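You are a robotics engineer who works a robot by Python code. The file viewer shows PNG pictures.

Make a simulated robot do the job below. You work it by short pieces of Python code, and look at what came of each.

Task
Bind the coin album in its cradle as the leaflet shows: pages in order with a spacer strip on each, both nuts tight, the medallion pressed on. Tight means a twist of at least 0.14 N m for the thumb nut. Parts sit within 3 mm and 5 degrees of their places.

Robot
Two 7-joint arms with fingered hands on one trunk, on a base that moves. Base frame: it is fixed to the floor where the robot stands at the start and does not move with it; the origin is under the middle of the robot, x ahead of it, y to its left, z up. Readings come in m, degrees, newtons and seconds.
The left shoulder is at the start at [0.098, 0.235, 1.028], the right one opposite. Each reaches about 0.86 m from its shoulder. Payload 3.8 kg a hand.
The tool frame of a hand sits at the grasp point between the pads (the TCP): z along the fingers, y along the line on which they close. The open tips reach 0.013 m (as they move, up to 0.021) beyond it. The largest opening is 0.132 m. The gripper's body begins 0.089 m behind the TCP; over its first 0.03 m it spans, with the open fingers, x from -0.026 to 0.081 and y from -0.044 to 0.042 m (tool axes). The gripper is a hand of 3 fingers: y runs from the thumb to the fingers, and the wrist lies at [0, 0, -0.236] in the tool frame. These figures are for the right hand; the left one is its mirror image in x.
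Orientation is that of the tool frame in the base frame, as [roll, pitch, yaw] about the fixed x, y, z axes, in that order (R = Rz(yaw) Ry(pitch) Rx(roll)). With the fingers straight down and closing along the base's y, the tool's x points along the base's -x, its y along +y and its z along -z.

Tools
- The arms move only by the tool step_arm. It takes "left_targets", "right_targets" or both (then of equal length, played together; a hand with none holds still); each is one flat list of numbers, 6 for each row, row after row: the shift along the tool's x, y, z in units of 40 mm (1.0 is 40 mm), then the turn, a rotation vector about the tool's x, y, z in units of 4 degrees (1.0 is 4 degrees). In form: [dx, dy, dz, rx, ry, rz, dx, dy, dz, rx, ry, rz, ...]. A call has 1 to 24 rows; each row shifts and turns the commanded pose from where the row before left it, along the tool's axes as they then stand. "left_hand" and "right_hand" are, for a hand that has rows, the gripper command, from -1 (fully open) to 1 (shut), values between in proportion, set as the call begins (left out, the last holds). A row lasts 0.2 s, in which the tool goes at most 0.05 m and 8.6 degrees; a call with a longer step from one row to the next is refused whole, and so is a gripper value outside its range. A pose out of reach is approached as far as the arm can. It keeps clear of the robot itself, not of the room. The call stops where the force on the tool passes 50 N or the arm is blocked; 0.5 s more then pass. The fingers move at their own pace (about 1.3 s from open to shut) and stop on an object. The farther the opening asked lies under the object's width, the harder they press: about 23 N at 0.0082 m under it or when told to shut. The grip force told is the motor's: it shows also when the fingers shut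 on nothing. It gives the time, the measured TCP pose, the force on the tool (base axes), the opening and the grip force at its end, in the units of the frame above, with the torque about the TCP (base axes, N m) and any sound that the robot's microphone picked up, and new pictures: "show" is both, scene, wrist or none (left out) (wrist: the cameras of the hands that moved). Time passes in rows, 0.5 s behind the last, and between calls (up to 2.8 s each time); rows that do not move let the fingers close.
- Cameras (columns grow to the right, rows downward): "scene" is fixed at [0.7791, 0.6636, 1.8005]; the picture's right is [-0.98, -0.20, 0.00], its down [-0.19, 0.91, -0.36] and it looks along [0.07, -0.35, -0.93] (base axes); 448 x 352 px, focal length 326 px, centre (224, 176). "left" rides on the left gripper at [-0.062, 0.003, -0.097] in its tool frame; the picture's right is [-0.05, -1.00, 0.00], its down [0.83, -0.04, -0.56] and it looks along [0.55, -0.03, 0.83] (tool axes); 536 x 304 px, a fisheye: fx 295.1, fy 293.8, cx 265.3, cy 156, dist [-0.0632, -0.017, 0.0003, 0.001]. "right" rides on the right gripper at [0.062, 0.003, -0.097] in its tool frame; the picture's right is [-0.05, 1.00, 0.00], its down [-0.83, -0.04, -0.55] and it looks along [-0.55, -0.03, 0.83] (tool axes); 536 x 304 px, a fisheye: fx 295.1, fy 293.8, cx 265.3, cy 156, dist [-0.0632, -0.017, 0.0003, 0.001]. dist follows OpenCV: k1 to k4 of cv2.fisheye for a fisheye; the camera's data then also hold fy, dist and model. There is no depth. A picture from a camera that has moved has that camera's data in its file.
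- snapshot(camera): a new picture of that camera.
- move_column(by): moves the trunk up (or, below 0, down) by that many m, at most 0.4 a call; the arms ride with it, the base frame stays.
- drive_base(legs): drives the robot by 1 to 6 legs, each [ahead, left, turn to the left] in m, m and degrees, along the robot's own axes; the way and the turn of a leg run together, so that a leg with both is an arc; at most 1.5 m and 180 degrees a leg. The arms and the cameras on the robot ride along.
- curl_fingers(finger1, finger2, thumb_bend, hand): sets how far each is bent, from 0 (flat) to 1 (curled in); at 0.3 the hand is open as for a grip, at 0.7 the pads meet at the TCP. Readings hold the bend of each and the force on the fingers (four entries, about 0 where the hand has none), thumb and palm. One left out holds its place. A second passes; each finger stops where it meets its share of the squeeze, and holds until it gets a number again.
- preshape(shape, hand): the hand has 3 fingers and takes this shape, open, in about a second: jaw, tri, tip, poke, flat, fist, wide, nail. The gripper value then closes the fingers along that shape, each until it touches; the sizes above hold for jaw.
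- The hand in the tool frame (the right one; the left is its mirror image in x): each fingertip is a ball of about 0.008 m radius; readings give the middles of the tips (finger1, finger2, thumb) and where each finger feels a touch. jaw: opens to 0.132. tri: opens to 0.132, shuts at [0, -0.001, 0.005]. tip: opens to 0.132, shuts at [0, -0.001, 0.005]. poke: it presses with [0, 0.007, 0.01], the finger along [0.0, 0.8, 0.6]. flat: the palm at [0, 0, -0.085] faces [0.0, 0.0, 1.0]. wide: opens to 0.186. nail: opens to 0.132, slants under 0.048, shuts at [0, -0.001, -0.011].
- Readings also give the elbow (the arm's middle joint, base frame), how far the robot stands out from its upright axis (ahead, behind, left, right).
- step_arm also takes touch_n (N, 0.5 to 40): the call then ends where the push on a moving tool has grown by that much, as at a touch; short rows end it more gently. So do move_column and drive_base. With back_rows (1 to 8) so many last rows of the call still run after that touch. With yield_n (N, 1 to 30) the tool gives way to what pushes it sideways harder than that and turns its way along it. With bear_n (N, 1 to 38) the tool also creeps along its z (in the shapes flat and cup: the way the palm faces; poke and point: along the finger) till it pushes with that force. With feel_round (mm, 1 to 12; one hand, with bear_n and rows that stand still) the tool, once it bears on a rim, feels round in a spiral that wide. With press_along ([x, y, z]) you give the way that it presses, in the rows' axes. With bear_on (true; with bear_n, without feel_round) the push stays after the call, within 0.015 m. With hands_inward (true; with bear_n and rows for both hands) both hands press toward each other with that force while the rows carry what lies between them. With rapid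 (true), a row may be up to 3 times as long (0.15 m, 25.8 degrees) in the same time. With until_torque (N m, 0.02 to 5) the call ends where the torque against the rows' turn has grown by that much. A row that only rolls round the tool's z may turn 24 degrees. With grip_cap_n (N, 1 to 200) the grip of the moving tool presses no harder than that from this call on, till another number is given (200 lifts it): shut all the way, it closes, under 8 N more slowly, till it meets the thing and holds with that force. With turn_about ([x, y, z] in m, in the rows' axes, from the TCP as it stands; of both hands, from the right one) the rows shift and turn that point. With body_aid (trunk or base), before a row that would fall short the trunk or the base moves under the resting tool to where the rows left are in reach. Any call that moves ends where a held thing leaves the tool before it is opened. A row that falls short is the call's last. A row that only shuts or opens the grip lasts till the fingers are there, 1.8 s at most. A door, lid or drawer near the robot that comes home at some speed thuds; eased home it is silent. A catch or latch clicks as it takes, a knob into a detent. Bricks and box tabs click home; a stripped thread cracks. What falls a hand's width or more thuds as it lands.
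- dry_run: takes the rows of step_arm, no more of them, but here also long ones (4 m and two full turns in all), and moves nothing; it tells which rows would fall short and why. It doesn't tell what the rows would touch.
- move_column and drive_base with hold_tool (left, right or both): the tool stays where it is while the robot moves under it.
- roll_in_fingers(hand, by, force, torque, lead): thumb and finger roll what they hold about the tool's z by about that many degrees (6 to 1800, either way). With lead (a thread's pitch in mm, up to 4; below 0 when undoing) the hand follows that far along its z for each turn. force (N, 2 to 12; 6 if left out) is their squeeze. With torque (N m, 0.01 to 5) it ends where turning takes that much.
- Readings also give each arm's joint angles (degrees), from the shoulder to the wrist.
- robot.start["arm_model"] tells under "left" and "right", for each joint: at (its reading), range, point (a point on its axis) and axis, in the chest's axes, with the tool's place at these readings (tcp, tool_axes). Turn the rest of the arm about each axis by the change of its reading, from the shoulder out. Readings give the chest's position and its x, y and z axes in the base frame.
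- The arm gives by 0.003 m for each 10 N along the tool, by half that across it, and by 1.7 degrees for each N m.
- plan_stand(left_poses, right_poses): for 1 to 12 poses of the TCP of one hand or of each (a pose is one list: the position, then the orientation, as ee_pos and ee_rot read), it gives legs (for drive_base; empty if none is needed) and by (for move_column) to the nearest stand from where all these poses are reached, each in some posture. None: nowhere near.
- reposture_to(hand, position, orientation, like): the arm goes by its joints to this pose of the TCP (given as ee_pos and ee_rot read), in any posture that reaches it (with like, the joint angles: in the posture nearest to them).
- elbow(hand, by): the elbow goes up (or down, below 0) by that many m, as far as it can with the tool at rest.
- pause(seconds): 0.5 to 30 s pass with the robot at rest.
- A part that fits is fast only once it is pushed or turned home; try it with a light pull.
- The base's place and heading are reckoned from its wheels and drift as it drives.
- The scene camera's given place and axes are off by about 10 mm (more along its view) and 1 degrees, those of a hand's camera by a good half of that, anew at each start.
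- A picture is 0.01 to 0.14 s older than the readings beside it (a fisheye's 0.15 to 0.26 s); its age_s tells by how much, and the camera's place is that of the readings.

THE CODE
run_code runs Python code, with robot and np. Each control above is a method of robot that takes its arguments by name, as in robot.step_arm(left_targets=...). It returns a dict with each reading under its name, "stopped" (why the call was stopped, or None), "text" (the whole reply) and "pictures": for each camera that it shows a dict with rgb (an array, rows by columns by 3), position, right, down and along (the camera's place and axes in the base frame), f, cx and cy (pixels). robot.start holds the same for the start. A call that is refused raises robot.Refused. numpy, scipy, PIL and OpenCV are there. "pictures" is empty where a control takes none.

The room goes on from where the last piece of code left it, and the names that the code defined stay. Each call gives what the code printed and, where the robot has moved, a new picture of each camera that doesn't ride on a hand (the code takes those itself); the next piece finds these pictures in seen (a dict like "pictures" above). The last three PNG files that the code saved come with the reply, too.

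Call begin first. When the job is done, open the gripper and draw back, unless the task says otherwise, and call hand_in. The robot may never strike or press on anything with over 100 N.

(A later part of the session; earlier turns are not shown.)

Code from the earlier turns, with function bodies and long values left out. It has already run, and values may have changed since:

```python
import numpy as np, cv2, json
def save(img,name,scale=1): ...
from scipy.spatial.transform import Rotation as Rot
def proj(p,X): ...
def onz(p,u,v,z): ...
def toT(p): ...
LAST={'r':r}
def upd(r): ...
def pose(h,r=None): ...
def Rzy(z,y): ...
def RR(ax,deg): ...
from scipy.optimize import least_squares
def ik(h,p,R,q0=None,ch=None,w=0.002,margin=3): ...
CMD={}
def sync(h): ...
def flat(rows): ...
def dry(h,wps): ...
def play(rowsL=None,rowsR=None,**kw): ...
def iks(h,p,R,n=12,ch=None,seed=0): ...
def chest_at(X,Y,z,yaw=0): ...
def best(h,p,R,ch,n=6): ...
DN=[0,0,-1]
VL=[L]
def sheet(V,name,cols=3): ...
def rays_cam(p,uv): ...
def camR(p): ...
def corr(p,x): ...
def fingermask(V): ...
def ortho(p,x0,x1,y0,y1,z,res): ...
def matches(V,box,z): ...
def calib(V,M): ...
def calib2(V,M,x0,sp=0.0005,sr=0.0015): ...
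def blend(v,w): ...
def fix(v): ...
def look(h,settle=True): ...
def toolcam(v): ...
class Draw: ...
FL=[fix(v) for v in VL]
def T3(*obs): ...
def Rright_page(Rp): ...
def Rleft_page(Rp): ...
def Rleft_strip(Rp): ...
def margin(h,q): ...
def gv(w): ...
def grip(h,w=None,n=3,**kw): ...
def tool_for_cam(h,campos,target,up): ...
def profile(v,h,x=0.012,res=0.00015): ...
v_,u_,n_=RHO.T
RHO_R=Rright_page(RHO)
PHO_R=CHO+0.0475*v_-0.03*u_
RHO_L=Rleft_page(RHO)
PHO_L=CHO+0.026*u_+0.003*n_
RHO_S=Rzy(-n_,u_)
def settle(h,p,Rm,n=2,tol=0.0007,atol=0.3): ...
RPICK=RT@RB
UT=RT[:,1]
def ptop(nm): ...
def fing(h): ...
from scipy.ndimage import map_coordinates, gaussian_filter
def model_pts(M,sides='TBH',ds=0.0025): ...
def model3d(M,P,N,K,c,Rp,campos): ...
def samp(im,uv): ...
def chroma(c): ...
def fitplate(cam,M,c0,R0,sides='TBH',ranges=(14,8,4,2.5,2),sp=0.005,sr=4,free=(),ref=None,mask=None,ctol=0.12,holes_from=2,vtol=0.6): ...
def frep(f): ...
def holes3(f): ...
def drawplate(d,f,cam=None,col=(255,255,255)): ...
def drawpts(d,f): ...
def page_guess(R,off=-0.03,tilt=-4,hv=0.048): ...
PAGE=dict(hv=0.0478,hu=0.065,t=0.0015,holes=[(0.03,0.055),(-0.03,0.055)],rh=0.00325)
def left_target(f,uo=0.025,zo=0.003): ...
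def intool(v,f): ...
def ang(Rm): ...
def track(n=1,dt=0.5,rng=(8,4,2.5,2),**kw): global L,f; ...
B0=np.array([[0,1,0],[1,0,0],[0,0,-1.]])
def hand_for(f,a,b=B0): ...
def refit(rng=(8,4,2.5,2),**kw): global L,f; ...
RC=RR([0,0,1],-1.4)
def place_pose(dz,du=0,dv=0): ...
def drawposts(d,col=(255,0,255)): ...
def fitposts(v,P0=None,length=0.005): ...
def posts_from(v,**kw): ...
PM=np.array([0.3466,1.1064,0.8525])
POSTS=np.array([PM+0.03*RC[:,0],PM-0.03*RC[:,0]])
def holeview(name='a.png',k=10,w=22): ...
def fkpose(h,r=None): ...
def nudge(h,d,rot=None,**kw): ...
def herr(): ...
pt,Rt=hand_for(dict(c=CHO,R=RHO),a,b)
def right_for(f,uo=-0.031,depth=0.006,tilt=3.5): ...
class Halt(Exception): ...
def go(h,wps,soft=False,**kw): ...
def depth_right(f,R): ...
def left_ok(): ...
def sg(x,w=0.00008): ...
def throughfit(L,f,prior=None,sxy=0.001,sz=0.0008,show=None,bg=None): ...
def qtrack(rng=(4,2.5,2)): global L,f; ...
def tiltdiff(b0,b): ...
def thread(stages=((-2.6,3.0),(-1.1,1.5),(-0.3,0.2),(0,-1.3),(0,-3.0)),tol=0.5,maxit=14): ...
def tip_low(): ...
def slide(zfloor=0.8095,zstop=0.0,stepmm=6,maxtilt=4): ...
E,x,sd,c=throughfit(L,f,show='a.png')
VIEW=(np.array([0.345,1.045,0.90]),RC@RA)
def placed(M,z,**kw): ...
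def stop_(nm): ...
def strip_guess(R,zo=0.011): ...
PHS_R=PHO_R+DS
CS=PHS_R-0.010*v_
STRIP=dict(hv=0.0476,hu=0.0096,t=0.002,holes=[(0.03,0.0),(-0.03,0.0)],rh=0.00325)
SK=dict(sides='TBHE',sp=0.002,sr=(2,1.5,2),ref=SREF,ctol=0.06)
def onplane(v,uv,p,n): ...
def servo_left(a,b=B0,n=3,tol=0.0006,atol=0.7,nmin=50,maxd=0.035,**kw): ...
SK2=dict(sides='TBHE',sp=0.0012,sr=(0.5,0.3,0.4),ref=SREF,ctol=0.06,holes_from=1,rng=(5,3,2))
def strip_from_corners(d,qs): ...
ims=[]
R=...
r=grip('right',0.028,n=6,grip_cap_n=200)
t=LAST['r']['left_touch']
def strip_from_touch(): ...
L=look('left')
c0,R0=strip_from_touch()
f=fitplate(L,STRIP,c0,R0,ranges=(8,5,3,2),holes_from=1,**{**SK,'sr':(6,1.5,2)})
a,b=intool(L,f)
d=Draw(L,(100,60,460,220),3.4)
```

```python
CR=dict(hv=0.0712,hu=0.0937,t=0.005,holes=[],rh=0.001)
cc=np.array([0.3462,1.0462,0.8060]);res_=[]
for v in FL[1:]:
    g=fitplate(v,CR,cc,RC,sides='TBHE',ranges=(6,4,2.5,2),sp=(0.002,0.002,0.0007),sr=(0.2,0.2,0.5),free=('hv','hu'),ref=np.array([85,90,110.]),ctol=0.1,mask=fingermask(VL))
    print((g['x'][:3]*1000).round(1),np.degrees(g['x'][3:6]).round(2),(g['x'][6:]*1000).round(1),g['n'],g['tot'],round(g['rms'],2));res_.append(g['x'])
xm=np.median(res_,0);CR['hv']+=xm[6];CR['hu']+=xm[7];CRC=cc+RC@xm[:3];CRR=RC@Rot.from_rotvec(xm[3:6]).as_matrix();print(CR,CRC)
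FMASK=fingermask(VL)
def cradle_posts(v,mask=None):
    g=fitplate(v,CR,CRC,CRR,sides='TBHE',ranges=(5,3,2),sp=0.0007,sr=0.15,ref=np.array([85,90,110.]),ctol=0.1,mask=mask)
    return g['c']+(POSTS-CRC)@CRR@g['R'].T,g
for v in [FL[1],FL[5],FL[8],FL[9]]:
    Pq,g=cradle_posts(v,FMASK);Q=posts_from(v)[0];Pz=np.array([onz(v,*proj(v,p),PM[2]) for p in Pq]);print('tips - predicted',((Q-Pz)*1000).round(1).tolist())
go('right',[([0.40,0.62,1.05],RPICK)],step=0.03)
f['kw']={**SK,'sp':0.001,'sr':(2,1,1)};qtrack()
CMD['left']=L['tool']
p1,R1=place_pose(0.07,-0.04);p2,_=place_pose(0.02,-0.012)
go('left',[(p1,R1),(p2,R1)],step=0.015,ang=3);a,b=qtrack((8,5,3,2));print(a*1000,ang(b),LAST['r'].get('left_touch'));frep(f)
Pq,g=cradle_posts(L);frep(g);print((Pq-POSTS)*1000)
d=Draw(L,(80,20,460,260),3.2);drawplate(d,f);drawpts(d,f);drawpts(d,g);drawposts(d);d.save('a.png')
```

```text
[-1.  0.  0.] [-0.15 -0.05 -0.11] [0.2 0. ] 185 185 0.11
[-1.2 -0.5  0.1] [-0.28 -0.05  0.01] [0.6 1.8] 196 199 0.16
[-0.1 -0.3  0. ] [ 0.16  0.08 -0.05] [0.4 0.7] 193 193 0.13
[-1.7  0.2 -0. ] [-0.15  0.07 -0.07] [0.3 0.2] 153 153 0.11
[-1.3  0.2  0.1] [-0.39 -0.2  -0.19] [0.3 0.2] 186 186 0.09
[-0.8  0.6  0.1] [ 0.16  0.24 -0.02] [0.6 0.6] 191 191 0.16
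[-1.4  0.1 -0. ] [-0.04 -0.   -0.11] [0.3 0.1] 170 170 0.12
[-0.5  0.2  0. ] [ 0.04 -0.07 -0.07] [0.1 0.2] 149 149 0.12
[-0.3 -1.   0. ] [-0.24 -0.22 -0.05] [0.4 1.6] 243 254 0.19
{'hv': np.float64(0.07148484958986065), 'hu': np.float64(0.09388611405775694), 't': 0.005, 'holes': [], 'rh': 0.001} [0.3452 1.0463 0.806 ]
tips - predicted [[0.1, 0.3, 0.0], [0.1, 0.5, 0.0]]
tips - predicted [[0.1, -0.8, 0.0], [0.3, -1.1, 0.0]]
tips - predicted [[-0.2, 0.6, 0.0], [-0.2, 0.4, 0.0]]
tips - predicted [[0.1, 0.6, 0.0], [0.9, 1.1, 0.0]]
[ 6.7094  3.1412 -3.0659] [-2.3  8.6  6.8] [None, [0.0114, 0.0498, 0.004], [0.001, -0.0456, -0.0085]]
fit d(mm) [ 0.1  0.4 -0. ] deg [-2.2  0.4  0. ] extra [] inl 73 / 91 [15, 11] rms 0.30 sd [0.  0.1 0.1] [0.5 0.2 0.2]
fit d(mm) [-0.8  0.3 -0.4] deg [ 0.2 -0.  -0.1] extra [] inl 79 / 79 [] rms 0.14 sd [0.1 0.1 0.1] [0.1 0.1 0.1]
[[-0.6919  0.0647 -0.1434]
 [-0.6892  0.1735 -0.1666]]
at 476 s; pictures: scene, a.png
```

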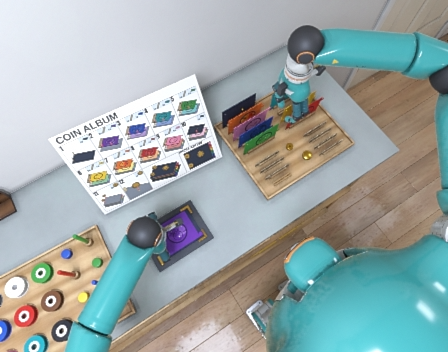

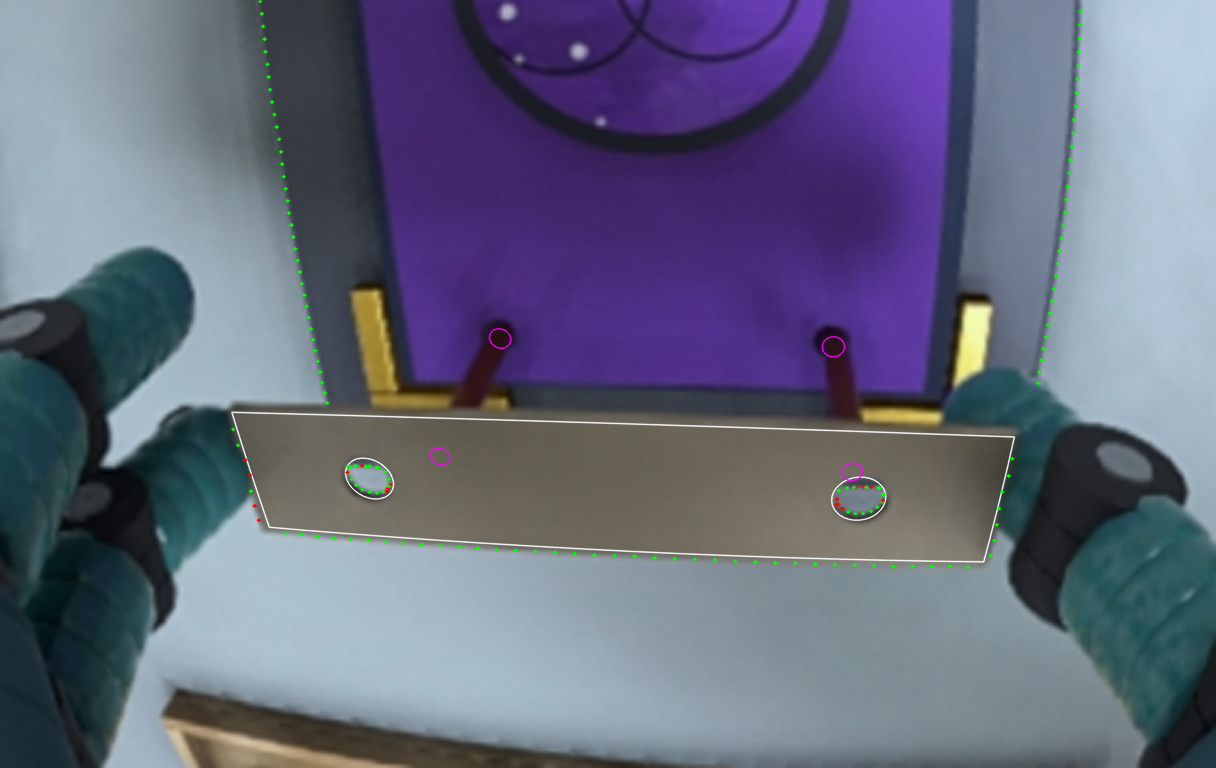

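```python
def throughfit(L,f,prior=None,sxy=0.001,sz=0.0008,show=None,bg=None,starts=((0,0,0),(.001,0,0),(-.001,0,0),(0,.0012,0),(0,-.0012,0))):
    Hs=holes3(f);Rp=f['R'];n=Rp[:,2];t=f['M']['t'];rh=f['M']['rh'];o=L['position'];C=camR(L);im=L['rgb'].astype(float);SS=3;pat=[]
    prior=POSTS if prior is None else prior;edge=f['M']['hu']-f['M']['holes'][0][1]
    for hh in Hs:
        u=np.round(proj(L,hh)).astype(int);w,h=12,11
        xs=u[0]-w-0.5+(np.arange((2*w+1)*SS)+.5)/SS;ys=u[1]-h-0.5+(np.arange((2*h+1)*SS)+.5)/SS
        G=np.stack(np.meshgrid(xs,ys),-1);D=(rays_cam(L,G.reshape(-1,2))@C.T).reshape(*G.shape[:2],3)
        obs=im[u[1]-h:u[1]+h+1,u[0]-w:u[0]+w+1]
        pc=np.median(np.r_[obs[0],obs[-1],obs[:,0],obs[:,-1]],0)
        tb=samp(im,proj(L,hh+Rp[:,1]*(edge+0.005))[None])[0] if bg is None else np.array(bg,float)
        pu=((o+D*((0.8085-o[2])/D[...,2])[...,None]-CRC)@CRR[:,1])
        pat.append((D,obs,pc,tb,pu))
    gy=np.linspace(-1,1,23)[:,None]*np.ones((1,25));gx=np.ones((23,1))*np.linspace(-1,1,25)[None]
    def render(k,dp,dh):
        D,obs,pc,tb,pu=pat[k];hh=Hs[k]+Rp[:,:2]@dh;p=prior[k]+dp;dn=D@n
        def inh(s): X=o+D*(((hh+s*n-o)@n)/dn)[...,None];return sg(rh-np.linalg.norm(X-hh-s*n,axis=-1))
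        it,ib=inh(t/2),inh(-t/2)
        def seg(z0,z1):
            A=(o+D*((z0-o[2])/D[...,2])[...,None])[...,:2]-p[:2];B=(o+D*((z1-o[2])/D[...,2])[...,None])[...,:2]-p[:2];E=B-A
            s=np.clip(-(A*E).sum(-1)/np.maximum((E*E).sum(-1),1e-14),0,1);return np.linalg.norm(A+s[...,None]*E,axis=-1)
        RPo=0.0024
        top=sg(0.0017-seg(p[2],p[2]-1e-5));body=np.maximum(top,sg(RPo-seg(p[2]-0.0008,p[2]-0.03)))
        zt=hh[2]+t/2
        above=np.maximum(top,sg(RPo-seg(p[2]-0.0008,min(zt,p[2]-0.00081))))*sg(p[2]-zt,0.0002)
        if p[2]>hh[2]-t/2: vis=np.maximum(it*np.maximum(ib,np.maximum(top,sg(RPo-seg(p[2]-0.0008,min(hh[2]-t/2,p[2]-0.00081))))),above)
        else: vis=it*ib
        pl=sg(CR['hu']+(p-POSTS[k])[1]-pu,0.0002)
        mp_=body*vis;mt=top*vis;mb=it*ib*(1-body);mw=np.clip(it*(1-ib)*(1-mp_),0,1);mpg=np.clip(1-mp_-mb-mw,0,1)
        A=np.stack([mpg,mw,mb*(1-pl),mb*pl,mp_-mt,mt],-1);A=gaussian_filter(A,(0.8*SS,0.8*SS,0));A=A.reshape(A.shape[0]//SS,SS,A.shape[1]//SS,SS,6).mean((1,3)).reshape(-1,6)
        A=np.c_[A,A[:,0]*gx.ravel(),A[:,0]*gy.ravel()]
        c0=np.array([pc,pc*0.45,tb,tb*np.array([.42,.42,.48]),[50,38,12],[140,112,45],[0,0,0],[0,0,0]]);lam=np.array([1,1,2.5,2,0.7,0.3,.5,.5])
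        Aa=np.vstack([A,np.diag(lam)]);ba=np.vstack([obs.reshape(-1,3),c0*lam[:,None]]);col=np.linalg.lstsq(Aa,ba,rcond=None)[0]
        return (Aa@col-ba).ravel(),(A@col).reshape(obs.shape)
    def res(x):
        dy=x[5]*RC[:,1]
        return np.r_[render(0,x[:3]+dy,x[3:5])[0]/20,render(1,x[:3]-dy,x[3:5])[0]/20,x[:2]/sxy,x[2]/sz,x[3:5]/0.0004,x[5]/0.0004]
    best=None
    for x0 in starts:
        s=least_squares(lambda y:res(y/1000),np.r_[x0,0,0,0]*1000+1e-3,max_nfev=10)
        if best is None or s.cost<best.cost: best=s
    x=best.x/1000;sd=np.sqrt(np.diag(np.linalg.inv(best.jac.T@best.jac)))
    dy=x[5]*RC[:,1];Pp=prior+x[:3]+np.array([dy,-dy]);Hh=Hs+Rp[:,:2]@x[3:5]
    rows=[np.hstack([pat[k][1] for k in(0,1)]),np.hstack([render(k,x[:3]+dy*(1-2*k),x[3:5])[1] for k in(0,1)])]
    TF.append(np.clip(np.vstack(rows),0,255).astype(np.uint8))
    return Hh-Pp,x,sd,best.cost
TF=[]
def tfshow(name='a.png',k=5,n=5):
    ims=TF[-n:];save(cv2.resize(np.hstack([np.pad(i,((0,0),(0,2),(0,0))) for i in ims]),None,fx=k,fy=k,interpolation=cv2.INTER_CUBIC),name);TF.clear()
f['kw']['sr']=(0.5,0.7,0.7)
CMD['left']=L['tool'];pt,Rt=place_pose(0.005,-0.0035);go('left',[(pt+[-0.0006,0,0],Rt)],step=0.004);a,b=qtrack();print(a*1000,ang(b))
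E,x,sd,c=throughfit(L,f);print((E*1000).round(1),(x*1000).round(1),sd.round(2),c,(herr()*1000).round(1));Pq,g=cradle_posts(L);print((Pq-POSTS)*1000);tfshow(k=10)
```

```text
Traceback (most recent call last):
  File "code89", line 50, in <module>
    f['kw']['sr']=(0.5,0.7,0.7)
    ~^^^^^^
KeyError: 'kw'
at 476 s; pictures: none, as the robot has not moved
```

```python
STRIP['kw']={**SK,'sp':0.001,'sr':(1.0,0.7,0.7)};f['M']=STRIP
def qtrack(rng=(4,2.5,2)):
    global L,f
    a,b=intool(L,f);L=look('left');P,Rm=L['tool'];f=fitplate(L,f['M'],P+Rm@a,Rm@b,ranges=rng,holes_from=0,**f['M'].get('kw',{}));return intool(L,f)
a,b=qtrack();print(a*1000,ang(b));frep(f)
CMD['left']=L['tool'];pt,Rt=place_pose(0.005,-0.0035);go('left',[(pt+[-0.0006,0,0],Rt)],step=0.004);a,b=qtrack();print(a*1000,ang(b))
E,x,sd,c=throughfit(L,f);print((E*1000).round(1),(x*1000).round(1),sd.round(2),c,(herr()*1000).round(1));Pq,g=cradle_posts(L);print((Pq-POSTS)*1000);tfshow(k=10)
```

```text
[ 6.1147  3.1269 -3.3144] [0.6 8.5 6.4]
fit d(mm) [-0.1 -0.6  0.2] deg [ 2.9 -0.3 -0.2] extra [] inl 112 / 128 [14, 14] rms 0.25 sd [0.1 0.1 0.1] [0.2 0.2 0.2]
[ 6.0336  3.0702 -3.4053] [1.  8.5 6.4]
[[-0.4 -4.1  4.6]
 [-0.4 -3.3  4.4]] [-0.1  0.2 -1.1 -0.1 -0.1  0.1] [0.07 0.12 0.17 0.02 0.03 0.07] 67.08153928857045 [[-0.5 -3.7  3.6]
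 [-0.5 -3.1  3.3]]
[[-0.4912  0.2759 -0.8883]
 [-0.4886  0.3782 -0.8061]]
at 479 s; pictures: scene, a.png
```

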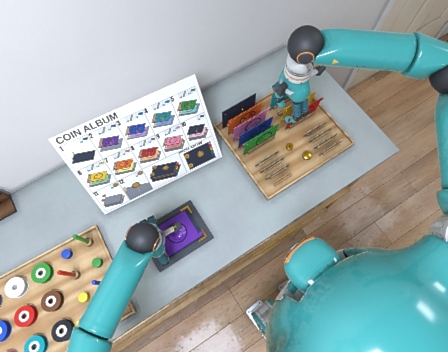

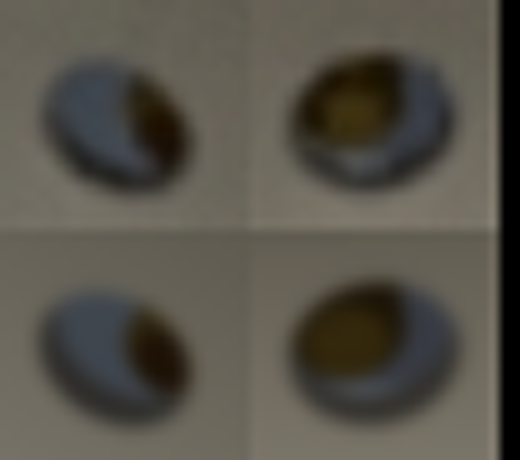

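```python
def hand_nudge(d,yaw=0,**kw):
    p,Rm=CMD['left'];piv=holes3(f).mean(0)-L['tool'][0];Ry=RR([0,0,1],yaw)
    return go('left',[(p+np.array(d)+piv-Ry@piv,Ry@Rm)],check=False,**{'step':0.002,**kw})
def holes_in_hand(): P,Rm=L['tool'];return (holes3(f)-P)@Rm
def thread(zs=(3.0,1.6,0.3,-1.3,-3.0),tol=0.5,maxit=16,verbose=True):
    dc=holes3(f).mean(0)-L['position'];slope=dc[1]/-dc[2]
    h0=holes_in_hand();E=throughfit(L,f)[0]*1000;i=0;CMD['left']=L['tool'];log=[]
    for it in range(maxit):
        e=E.mean(0);tg=np.array([0,-slope*max(zs[i]-0.4,0),zs[i]]);d=tg-e
        d[:2]=np.where(abs(d[:2])<1.2,d[:2]*0.7,d[:2]) if abs(d[2])<0.8 else d[:2]*[0.7,1]
        yw=-np.degrees((E[0,1]-E[1,1])/60);yw=0.7*yw if abs(yw)>0.3 else 0
        hand_nudge(d/1000,yw);qtrack();E,x,sd,c=throughfit(L,f);E=E*1000;e=E.mean(0);sh=(holes_in_hand()-h0)[:,2]*1000
        log.append('%d e %s dy %.1f shift %s c%.0f'%(i,e.round(1),E[0,1]-E[1,1],sh.round(1),c))
        if sh.min()<-1.6: print('\n'.join(log));print('part shifted');return False
        lat=max(abs(e[0]),abs(e[1]+slope*max(e[2]-0.4,0))+abs(E[0,1]-E[1,1])/4)
        if lat<tol or i>=3 or e[2]<-0.8:
            i+=1
            if i==len(zs): print('\n'.join(log if verbose else log[-2:]));return True
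    print('\n'.join(log));return False
ok=thread();print(ok,LAST['r'].get('left_touch'));tfshow()
```

```text
pose error [-0.0028 -0.0015  0.0008] 0.6066519600778842
0 e [-0.7 -2.   3. ] dy 0.5 shift [0.1 0.1] c89
0 e [-0.7 -2.   2.9] dy -0.1 shift [0.1 0.1] c77
0 e [-0.7 -1.9  2.9] dy -0.1 shift [0.1 0.2] c70
0 e [-0.7 -1.9  2.8] dy -0.1 shift [0.1 0.3] c74
0 e [ 0.8 -1.3  2.2] dy -0.3 shift [0.1 0.3] c87
0 e [ 0.7 -1.5  4.1] dy -0.3 shift [0.1 0.2] c84
0 e [-0.  -2.4  3.3] dy -0.2 shift [0.  0.2] c74
1 e [ 0.6 -1.8  2.2] dy -0.3 shift [0.  0.3] c92
1 e [-0.3  0.1  0.5] dy 0.4 shift [0.1 0.1] c153
2 e [-0.3 -0.   0.7] dy 0.6 shift [ 0. -0.] c162
3 e [-0.1  0.2 -1.1] dy -0.0 shift [0.1 0.1] c109
4 e [-0.7 -0.5 -2.9] dy -0.2 shift [0.3 0.3] c143
True [None, [0.0114, 0.0501, 0.0044], [0.0013, -0.045, -0.009]]
at 491 s; pictures: scene, a.png
```

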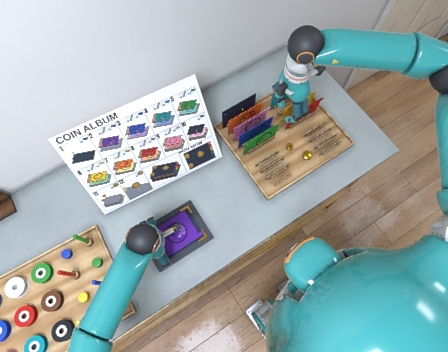

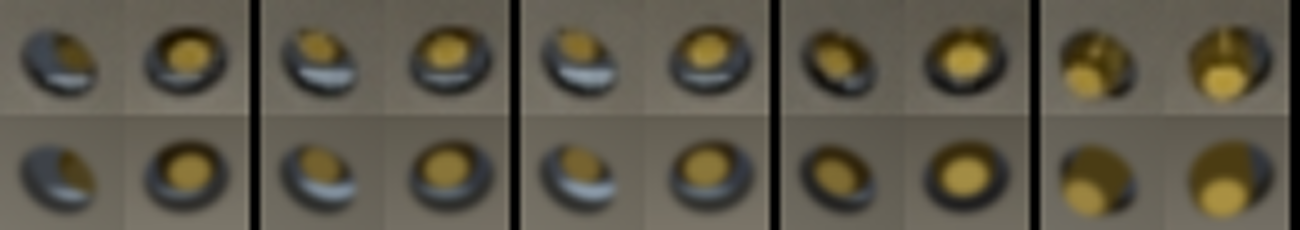

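```python
def slide(zfloor,zstop,stepmm=4,maxshift=7,bias=None):
    h0=holes_in_hand();log=[];ok=False
    if bias is None: bias=throughfit(L,f,starts=((0,0,0),))[0].mean(0)-herr().mean(0);bias=np.clip(0.5*bias+0.5*np.array([.0005,0,0]),-.001,.001)
    for it in range(12):
        e=herr().mean(0)+bias;room=min(tip_low()-zfloor,PM[2]+e[2]-zstop)
        if room<0.001: ok=True;break
        r=nudge('left',[-0.4*e[0],-0.4*e[1],-min(room,stepmm/1000)],step=0.002,touch_n=2.5,soft=True);qtrack((10,6,3,2));sh=(holes_in_hand()-h0)[:,2]*1000
        log.append('e %s shift %s tip %.4f n%d'%(((herr().mean(0)+bias)*1000).round(1),sh.round(1),tip_low(),f['n']))
        if sh.min()<-maxshift or r['stopped'] or f['n']<50: break
    print('\n'.join(log));return ok
def sounds(r): return [l for l in r['text'].split('\n') if any(k in l for k in('sound','hear','thud','click','crack'))]
def release_and_view():
    global L
    r=grip('left',0.118,n=4,grip_cap_n=10);s=sounds(r)
    CMD['left']=pose('left');r=nudge('left',[0,0,0.045],step=0.01);print('sounds',s+sounds(r))
    go('left',[VIEW]);L=look('left')
print(slide(0.8158,0.818));print(LAST['r'].get('left_touch'))
d=Draw(L,(80,20,460,260),2);drawplate(d,f);d.save('a.png')
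assert herr()[:,2].max()<-0.004
release_and_view();g=placed(STRIP,0.8152,**{k:v for k,v in SK.items() if k in('sides','ref','ctol')});Draw(L,(150,100,400,220),5).save('b.png')
```

```text
e [ 0.7  0.7 -6.9] shift [ 0.  -0.1] tip 0.8203 n106
e [  0.7  -0.5 -10.7] shift [-0.2 -0.5] tip 0.8162 n101
True
[None, [0.0109, 0.0504, 0.0039], [0.0016, -0.0449, -0.0096]]
sounds []
placed: holes [[0.1, 4.2], [0.1, 3.2]] z [0.8169 0.8154] rot [-1.3 -1.4  0.9] inl 20 / 34
at 498 s; pictures: scene, a.png, b.png
```

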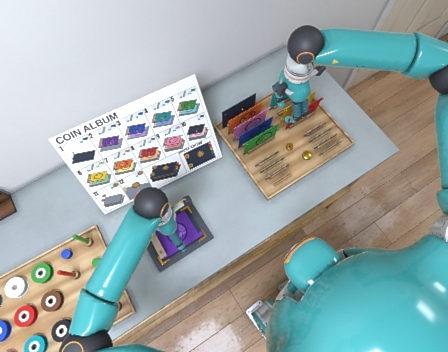

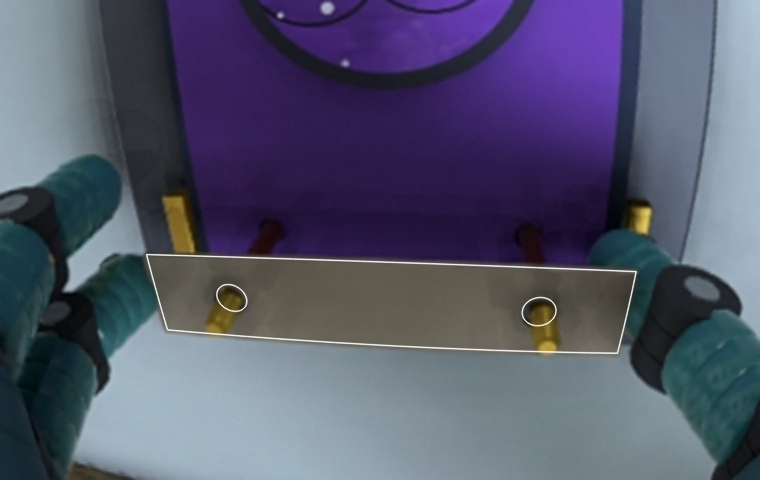

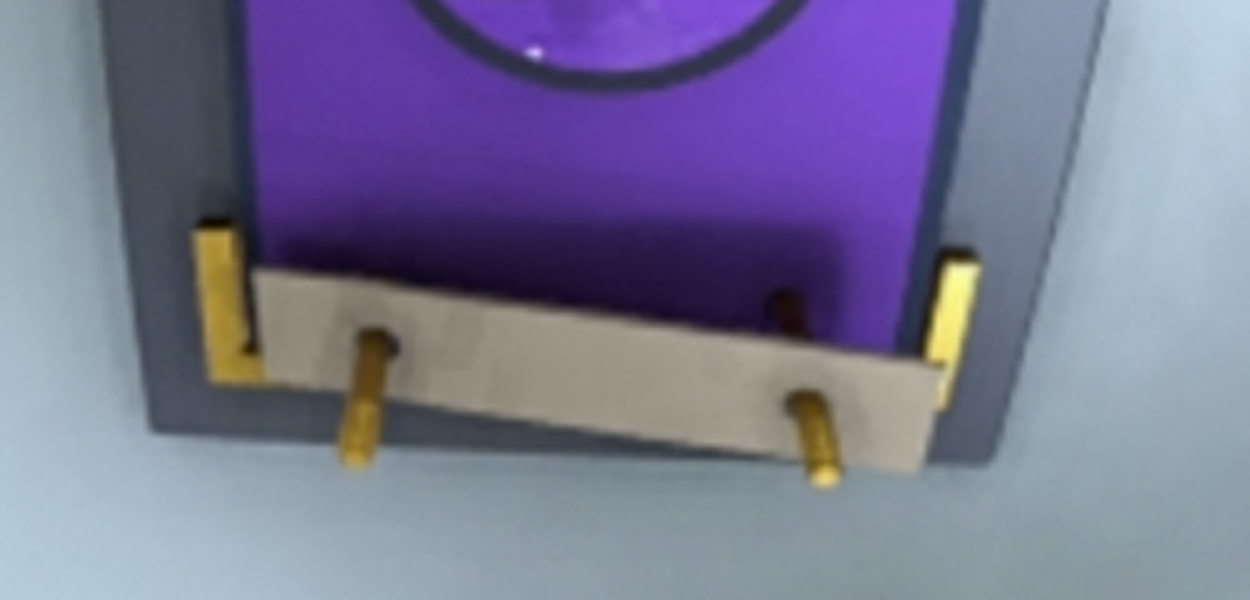

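```python
RPR=RC@Rzy(DN,[0,1,0])
def press_strip(ztop,dx=0.0,show=None):
    global L
    top=np.array([PM[0]+dx,PM[1],0.885])
    go('left',[(top,RPR)],grip=1.0,grip_cap_n=10);grip('left',None,n=1);L=look('left');CMD['left']=L['tool']
    go('left',[(np.array([top[0],top[1],0.868]),RPR)],step=0.01);L=look('left');CMD['left']=L['tool']
    if show: Draw(L,(120,40,420,260),2.5).save(show)
    r=go('left',[(np.array([top[0],top[1],ztop+0.0125]),RPR)],step=0.004,touch_n=3,soft=True,check=False);L=look('left')
    print('press: tcp',L['tool'][0],'expected z %.4f'%(ztop+0.015),toT(LAST['r']['left_mean force']).round(1),LAST['r'].get('left_touch'))
    CMD['left']=L['tool'];go('left',[(top,RPR)],step=0.012);go('left',[VIEW],grip=gv(0.12));L=look('left')
press_strip(0.8163,-0.002,'a.png');g=placed(STRIP,0.8152,**{k:v for k,v in SK.items() if k in('sides','ref','ctol')});Draw(L,(150,100,400,220),4).save('b.png')
```

```text
press: tcp [0.3459 1.1074 0.828 ] expected z 0.8313 [ 0.1 -0.1  0.2] None
placed: holes [[-0.4, -1.2], [-0.4, -1.2]] z [0.8148 0.8154] rot [-4.   0.6  0.1] inl 80 / 84
at 512 s; pictures: scene, a.png, b.png
```

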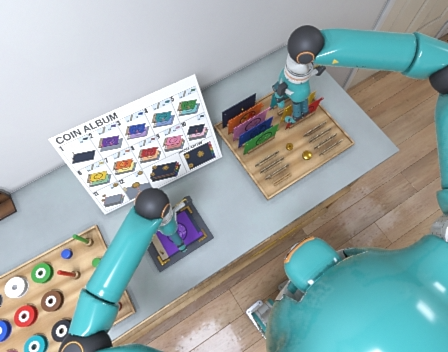

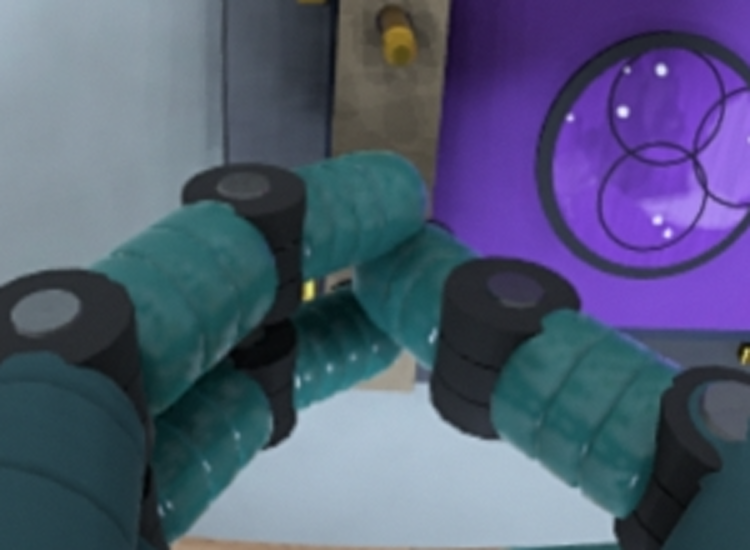

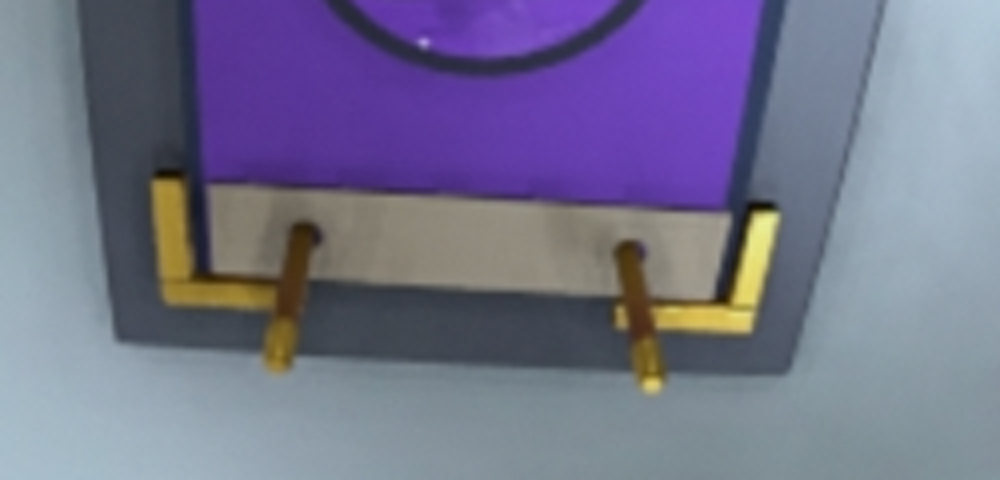

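```python
AP=np.array([-0.025,0.002,0.0008]);BP=RR([1,0,0],4)@B0
def right_holds(mn=4): ff=LAST['r']['right_finger forces'];return min(ff[0],ff[1],ff[4])>mn
def left_wait(p,Rm):
    go('left',[([0.33,1.03,0.99],None),(p,Rm)],step=0.035,grip=-1,grip_cap_n=10)
def pick_page(nm,dx=0.0005,depth=0.0005,show='a.png',uo=-0.03):
    top=ptop(nm)+[dx,0,0];pg=top+uo*UT-[0,0,depth]
    go('right',[(pg+[0,0,0.13],RPICK),(pg+[0,0,0.02],RPICK)],grip=gv(0.008),grip_cap_n=200)
    v=settle('right',pg+[0,0,0.018],RPICK,n=1)
    r=go('right',[(pg,RPICK)],step=0.004,touch_n=3,check=False,soft=True);v1=look('right');print('down err',((v1['tool'][0]-pg)*1000).round(1),LAST['r']['right_finger forces'])
    d=Draw(v1,(170,20,370,290),1.8);d.line([top-0.065*UT,top+0.065*UT],(255,255,255));d.save(show)
    if v1['tool'][0][2]-pg[2]>0.0022: raise Halt('not deep enough')
    r=grip('right',None,n=4)
    if not right_holds(): fing('right');raise Halt('no pinch')
    CMD['right']=pose('right');p0=CMD['right'][0]
    r=go('right',[(p0+[0,0,0.02],RPICK)],step=0.004,check=False,touch_n=3.5)
    r=go('right',[(p0+[0,0,0.13],RPICK)],step=0.015)
    if not right_holds(): fing('right');raise Halt('lost')
def hand_page(M=PAGE,uo=-0.03,cap=7,**kw):
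    global R,L,f
    left_wait(PHO_L+0.07*n_,RHO_L)
    go('right',[([0.40,0.60,1.05],RPICK),(PHO_R+0.08*v_,RHO_R),(PHO_R,RHO_R)],step=0.025,ang=5)
    R=look('right');L=look('left',False);c0,R0=page_guess(R,uo,-4.5,M['hv'])
    f=fitplate(L,M,c0,R0,**kw);frep(f);print('right depth',depth_right(f,R))
    if f['n']<90: raise Halt('poor fit')
    servo_left(AP+[0,0,0.02],BP,n=1,maxd=0.07,nmin=80,**kw);grip('left',2*M['hv']+0.015,n=2);servo_left(AP,BP,n=4,nmin=80,**kw)
    a,b=intool(L,f);zf=(a+0.025*b[:,1]+M['hv']*b[:,0])[2];zt=(a+0.025*b[:,1]-M['hv']*b[:,0])[2];print('edge z',round(zf*1000,1),round(zt*1000,1))
    if not(0.0028<zf<0.0056 and zt<0.001): raise Halt('edge depth')
    r=grip('left',None,n=6,grip_cap_n=cap);track(1,1.0,**kw);print('left ok',left_ok())
pick_page('blue');hand_page()
```

```text
pose error [0.0023 0.0013 0.0015] 0.19999999999999832
down err [-1.4 -0.3 -1. ] [1.2, 1.9, 0.0, 0.1, 0.0, 0.0]
STOPPED stopped in row 3 (right hand): the force on the tool changed by as much as was asked; the commanded pose now lies on the row's line, as far along as the tool got
Traceback (most recent call last):
  File "code94", line 30, in <module>
    pick_page('blue');hand_page()
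    ~~~~~~~~~^^^^^^^^
  File "code94", line 16, in pick_page
    r=go('right',[(p0+[0,0,0.02],RPICK)],step=0.004,check=False,touch_n=3.5)
  File "code53", line 7, in go
    if r['stopped'] and not soft: raise Halt(r['stopped'])
                                  ^^^^^^^^^^^^^^^^^^^^^^^^
Halt: stopped in row 3 (right hand): the force on the tool changed by as much as was asked; the commanded pose now lies on the row's line, as far along as the tool got
at 520 s; pictures: scene, a.png
```

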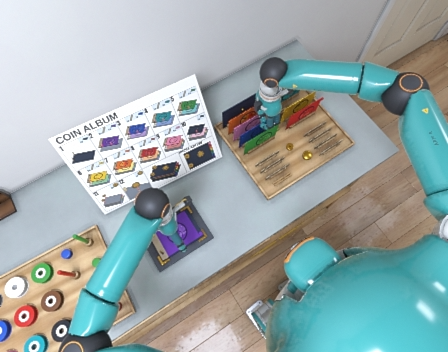

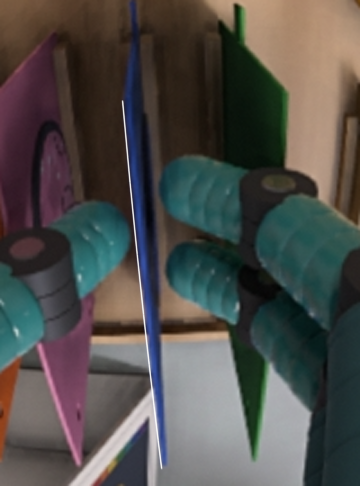

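```python
upd(robot.pause(seconds=0.7));fing('right');print(toT(LAST['r']['right_mean force']),LAST['r'].get('right_touch'),pose('right')[0])
v=look('right');Draw(v,(130,0,410,304),2).save('a.png')
```

```text
right w 0.0011 gf 23.0 ff [9.0, 9.8, 0.0, 0.1, 19.1, 0.0] tips [[0.0124, 0.0055, 0.0036], [-0.012, 0.0052, 0.0042], [0.0007, -0.0071, 0.003]] F [-0.2  0.2  0. ]
[ 0.3286 -0.379  -0.17  ] [[0.0112, 0.0001, 0.0027], [-0.012, 0.0, 0.0046], [-0.0004, 0.0002, 0.0028]] [0.4677 0.6265 0.902 ]
at 521 s; pictures: scene, a.png
```

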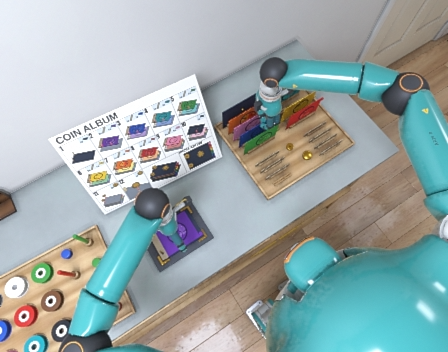

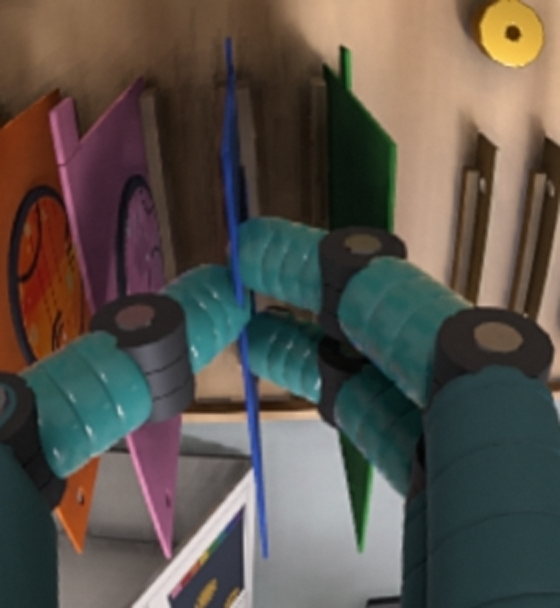

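```python
def lift_right(steps=(0.004,0.006,0.012),total=0.13):
    CMD['right']=(pose('right')[0],RPICK);p0=CMD['right'][0];z=0
    for s in steps:
        z+=s;go('right',[(p0+[0,0,z],RPICK)],step=0.002,check=False);r=upd(robot.pause(seconds=0.5))
        if r['right_mean force'][2]<-2.5: fing('right');raise Halt('pull on lifting %s'%r['right_mean force'])
    go('right',[(p0+[0,0,total],RPICK)],step=0.015)
def pick_page(nm,dx=0.0005,depth=0.0002,show='a.png',uo=-0.03):
    top=ptop(nm)+[dx,0,0];pg=top+uo*UT-[0,0,depth]
    go('right',[(pg+[0,0,0.13],RPICK),(pg+[0,0,0.02],RPICK)],grip=gv(0.008),grip_cap_n=200)
    v=settle('right',pg+[0,0,0.018],RPICK,n=1)
    r=go('right',[(pg,RPICK)],step=0.004,touch_n=3,check=False,soft=True);v1=look('right');print('down err',((v1['tool'][0]-pg)*1000).round(1),LAST['r']['right_finger forces'])
    if v1['tool'][0][2]-pg[2]>0.001 and not r['stopped']:
        nudge('right',[0,0,pg[2]-v1['tool'][0][2]]);v1=look('right');print('down err',((v1['tool'][0]-pg)*1000).round(1))
    if show: d=Draw(v1,(170,20,370,290),1.5);d.line([top-0.065*UT,top+0.065*UT],(255,255,255));d.save(show)
    if v1['tool'][0][2]-pg[2]>0.002: raise Halt('not deep enough')
    r=grip('right',None,n=4)
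    if not right_holds(): fing('right');raise Halt('no pinch')
    lift_right()
    if not right_holds(): fing('right');raise Halt('lost')
lift_right();hand_page()
```

```text
fit d(mm) [ 1.3 -2.1 -0.7] deg [-0.9  0.6  0.2] extra [] inl 146 / 146 [20, 20] rms 0.22 sd [0.1 0.1 0.1] [0.2 0.2 0.1]
right depth [6.1, 6.7, 6.5]
servo: in hand [-23.7   2.7  19.7] [ 0.1 -0.   0.1] inl 142 [16, 19] rms 0.25
servo: in hand [-25.    1.8   0.4] [-0.1  0.5 -0.1] inl 140 [12, 20] rms 0.28
edge z 4.2 -3.3
in hand [-26.4   0.2  -0.3] [0.3 5.2 1.7] inl 129 [16, 17] w 0.0899 ff [3.9, 4.0, 0.0, 0.0, 6.7, 0.0] touch z [0.0054, 0.0038, -0.0042]
left ok True
at 548 s; pictures: scene
```

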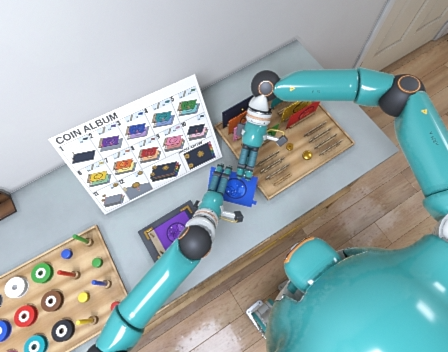

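```python
def carry_page():
    assert left_ok()
    grip('right',0.012,n=3);track(1,1.0,rng=(14,8,4,2.5,2),**f['M'].get('kw',{}))
    if not left_ok(): raise Halt('left grip shifted')
    grip('right',0.03,n=2)
    go('right',[(CMD['right'][0]+0.05*v_,None),([0.40,0.62,1.05],RPICK)],step=0.025);qtrack((8,4,2))
    CMD['left']=L['tool'];p1,R1=place_pose(0.09,-0.06);p2,_=place_pose(0.03,-0.02)
    go('left',[(p1,R1),(p2,R1)],step=0.018,ang=4);qtrack((12,8,4,2))
    CMD['left']=L['tool'];pt,Rt=place_pose(0.006,-0.005);go('left',[(pt+[-0.0005,0,0],Rt)],step=0.006);a,b=qtrack((6,4,2));print('over posts',(a*1000).round(1),ang(b),f['n'],(herr().mean(0)*1000).round(1))
    if f['n']<80: raise Halt('poor fit')
def finish_page(k,M=PAGE):
    zmid=0.8125+0.0035*(k-1)
    slide(0.8098,zmid+0.001,stepmm=5,maxshift=13)
    if herr()[:,2].max()>-0.003: raise Halt('not engaged')
    release_and_view();g=placed(M,zmid,sides='TBHE');print('expected z %.4f'%zmid);Draw(L,(130,0,420,220),2.6).save('b.png')
carry_page();ok=thread();tfshow(k=4)
if ok: finish_page(2)
```

```text
in hand [-26.4  -0.2  -0.2] [0.5 5.2 1.5] inl 127 [16, 15] w 0.0896 ff [3.8, 3.8, 0.0, 0.0, 7.5, 0.0] touch z [0.0052, 0.0048, -0.0036]
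pose error [-0.0019  0.0012 -0.0027] 0.4125641963674588
over posts [-26.5  -0.2   0.2] [1.9 5.4 1.4] 141 [-0.3 -3.8  7.6]
0 e [ 0.8 -2.7  3.9] dy -0.0 shift [-0.   0.1] c139
0 e [-0.3 -1.6  2.2] dy 0.1 shift [-0.  0.] c110
1 e [-0.4 -1.7  1.3] dy 0.3 shift [-0.  0.] c199
1 e [ 0.4 -2.7  1.7] dy -0.0 shift [-0.3 -0.1] c163
1 e [-0.2  0.2  1.3] dy 0.1 shift [-0.   0.1] c181
1 e [ 0.1 -1.3  1.3] dy -0.1 shift [-0.2  0. ] c114
1 e [ 0.1 -1.2  1.2] dy -0.0 shift [-0.2  0. ] c141
2 e [-0.2  0.3  1.1] dy 0.1 shift [-0.   0.1] c154
2 e [-0.2 -0.1  0.5] dy 0.4 shift [-0.1 -0. ] c131
3 e [-0.2  0.  -1.8] dy 0.2 shift [-0.1 -0.1] c148
4 e [ 0.5 -0.6 -2.6] dy 0.0 shift [-0.3 -0.3] c187
e [-0.4 -1.4 -7.5] shift [-0.1 -0.1] tip 0.8240 n124
e [ 0.3 -1.5 -9. ] shift [-4.3 -3.4] tip 0.8187 n126
e [ -0.1  -0.9 -14.1] shift [-4.8 -3.7] tip 0.8132 n120
e [ -0.3  -0.9 -16.1] shift [-4.9 -3.7] tip 0.8112 n125
e [  0.1  -0.  -17.4] shift [-4.9 -3.7] tip 0.8099 n122
sounds []
placed: holes [[-0.2, -0.5], [-0.2, -0.4]] z [0.8163 0.8161] rot [-0.1 -0.2 -0.1] inl 132 / 133
expected z 0.8160
at 585 s; pictures: scene, a.png, b.png
```

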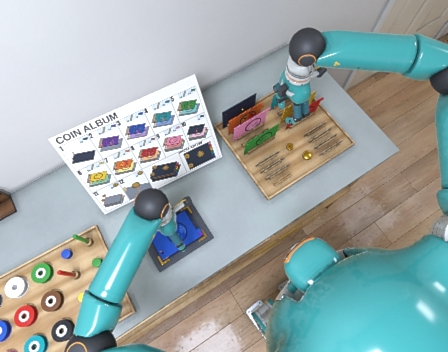

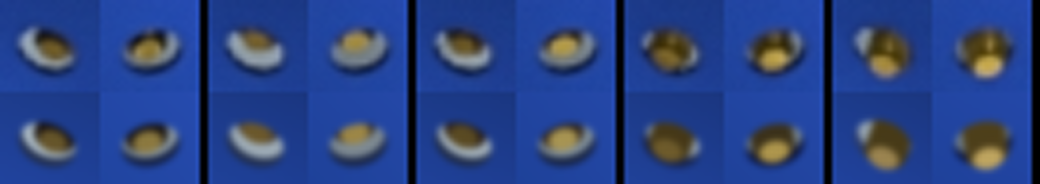

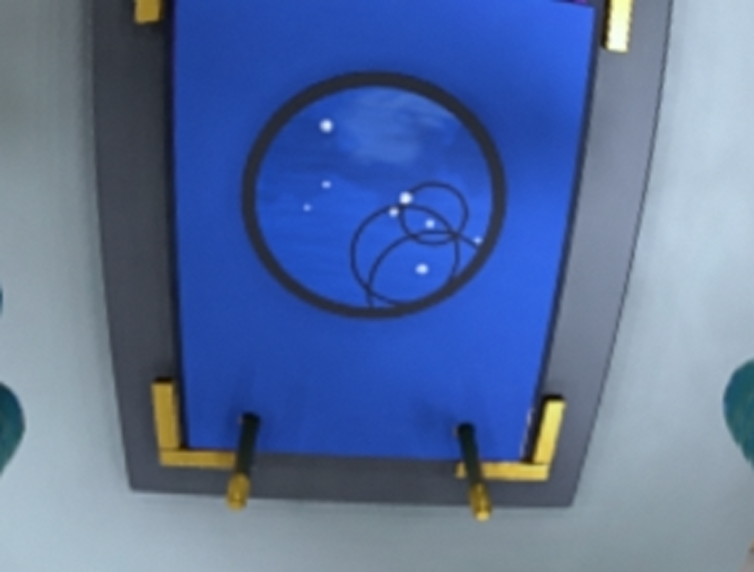

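```python
AS=np.array([0.006,-0.001,0.0006]);BS=RR([0,0,1],-7.1)@RR([1,0,0],2)@B0
def pick_strip(nm,dx=0.0014,show='a.png',zg=0.8246):
    top=stop_(nm)+[dx,0,0];ps=np.array([top[0],top[1],zg])
    go('right',[(np.array([min(top[0],0.36),top[1],1.0]),RPICK),(ps+[0,0,0.06],RPICK),(ps+[0,0,0.016],RPICK)],grip=gv(0.010),grip_cap_n=200)
    v=settle('right',ps+[0,0,0.012],RPICK,n=1)
    r=go('right',[(ps,RPICK)],step=0.003,touch_n=2.5,check=False,soft=True);v1=look('right');e=v1['tool'][0]-ps
    if abs(e[2])>0.0009 or abs(e[0])>0.0013:
        nudge('right',[-0.7*e[0],0,-0.8*e[2]]);v1=look('right');e=v1['tool'][0]-ps
    print('down err',(e*1000).round(1),LAST['r']['right_finger forces'])
    if show: d=Draw(v1,(170,10,370,250),1.6);d.line([top-0.048*UT,top+0.048*UT],(255,255,255));d.save(show)
    if abs(e[2])>0.0017: raise Halt('depth')
    r=grip('right',None,n=4,grip_cap_n=3.5);upd(robot.pause(seconds=0.5));fing('right')
    lift_right((0.003,0.004,0.006),0.035);fing('right')
    if not right_holds(0.7): raise Halt('lost')
def pinch_left():
    for i in range(5):
        r=upd(robot.curl_fingers(hand='left',finger2=0.55,thumb_bend=0.55));ff=r['left_finger forces']
        if min(ff[1],ff[4])>1.2: break
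    r=upd(robot.pause(seconds=1.0));print('pinch',i,r['left_bend'],r['left_finger forces'],r.get('left_touch'))
def strip_ok():
    r=LAST['r'];t=r.get('left_touch') or [None]*3;ff=r['left_finger forces']
    return bool(t[1] and t[2] and 0.0<t[1][2]<0.0072 and -0.012<t[2][2]<0.005 and min(ff[1],ff[4])>1.2 and abs(t[1][0]-0.012)<0.0035)
def hand_strip():
    global R,L,f
    left_wait(CS+0.075*n_,RHO_S)
    p=CMD['right'][0]
    go('right',[([min(p[0],0.34),p[1],0.97],RPICK),([0.32,0.70,1.0],RPICK),(PHS_R+0.05*v_,RHO_R),(PHS_R,RHO_R)],step=0.022,ang=5)
    if not right_holds(0.7): raise Halt('lost')
    go('left',[(CS+0.03*n_,RHO_S)],step=0.02,grip=gv(0.114))
    R=look('right');L=look('left',False);c0,R0=strip_guess(R,0.009)
    f=fitplate(L,STRIP,c0,R0@RR([1,0,0],-4),ranges=(8,5,3,2),holes_from=1,**SK);frep(f);print('in right',(intool(R,f)[0]*1000).round(1))
    d=Draw(L,(150,60,420,180),2.5);drawplate(d,f);drawpts(d,f);d.save('b.png')
    if f['n']<60: raise Halt('poor fit')
    servo_left(AS+[0,0,0.022],BS,n=1,nmin=45,**SK2);servo_left(AS+[0,0,0.008],BS,n=1,nmin=45,**SK2);servo_left(AS,BS,n=3,nmin=45,**SK2)
    a,b=intool(L,f);zf=(a+0.048*b[:,0])[2];zt=(a-0.048*b[:,0])[2];print('edge z',round(zf*1000,1),round(zt*1000,1))
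    if not(0.0008<zf<0.0038 and zt<0.001): raise Halt('edge depth')
    grip('left',0.112,n=1,grip_cap_n=4);pinch_left();print('strip ok',strip_ok())
pick_strip('L3');hand_strip()
```

```text
pose error [ 0.0023  0.0015 -0.0032] 0.6160158154092608
down err [-0.8  0.7  0.3] [0.0, 0.0, 0.1, 0.0, 0.0, 0.0]
right w 0.0 gf 3.4 ff [3.9, 2.7, 0.1, 0.0, 5.6, 0.0] tips [[0.0121, 0.007, 0.0065], [-0.0119, 0.007, 0.0066], [-0.0007, -0.0079, 0.0041]] F [-0.3 -0.7  3.3]
right w 0.0 gf 3.7 ff [2.4, 2.1, 0.1, 0.0, 4.7, 0.0] tips [[0.0121, 0.007, 0.0065], [-0.0119, 0.007, 0.0066], [-0.0007, -0.0079, 0.0041]] F [-0.1  0.8  0.4]
pose error [-0.001   0.0013 -0.0025] 0.48643378796554004
fit d(mm) [-3.  -2.1  0.9] deg [ 2.4 -3.   2.7] extra [] inl 83 / 90 [14, 13] rms 0.20 sd [0.1 0.1 0.1] [0.4 0.3 0.2]
in right [3.  0.1 7. ]
servo: in hand [ 7.9 -1.3 23.3] [-1.2  1.1 -2.3] inl 67 [0, 15] rms 0.32
servo: in hand [ 4.9 -1.   8.3] [-1.4  0.5 -0.1] inl 67 [0, 17] rms 0.26
servo: in hand [ 7.3 -1.1  0.7] [-0.1  0.2  0. ] inl 65 [0, 18] rms 0.26
edge z 2.5 -1.2
pinch 2 [0.36, 0.43, 0.39] [0.0, 1.9, 0.1, 0.0, 2.4, 0.0] [None, [0.0115, 0.0461, 0.0044], [0.001, -0.0489, -0.0006]]
strip ok True
at 620 s; pictures: scene, a.png, b.png
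```

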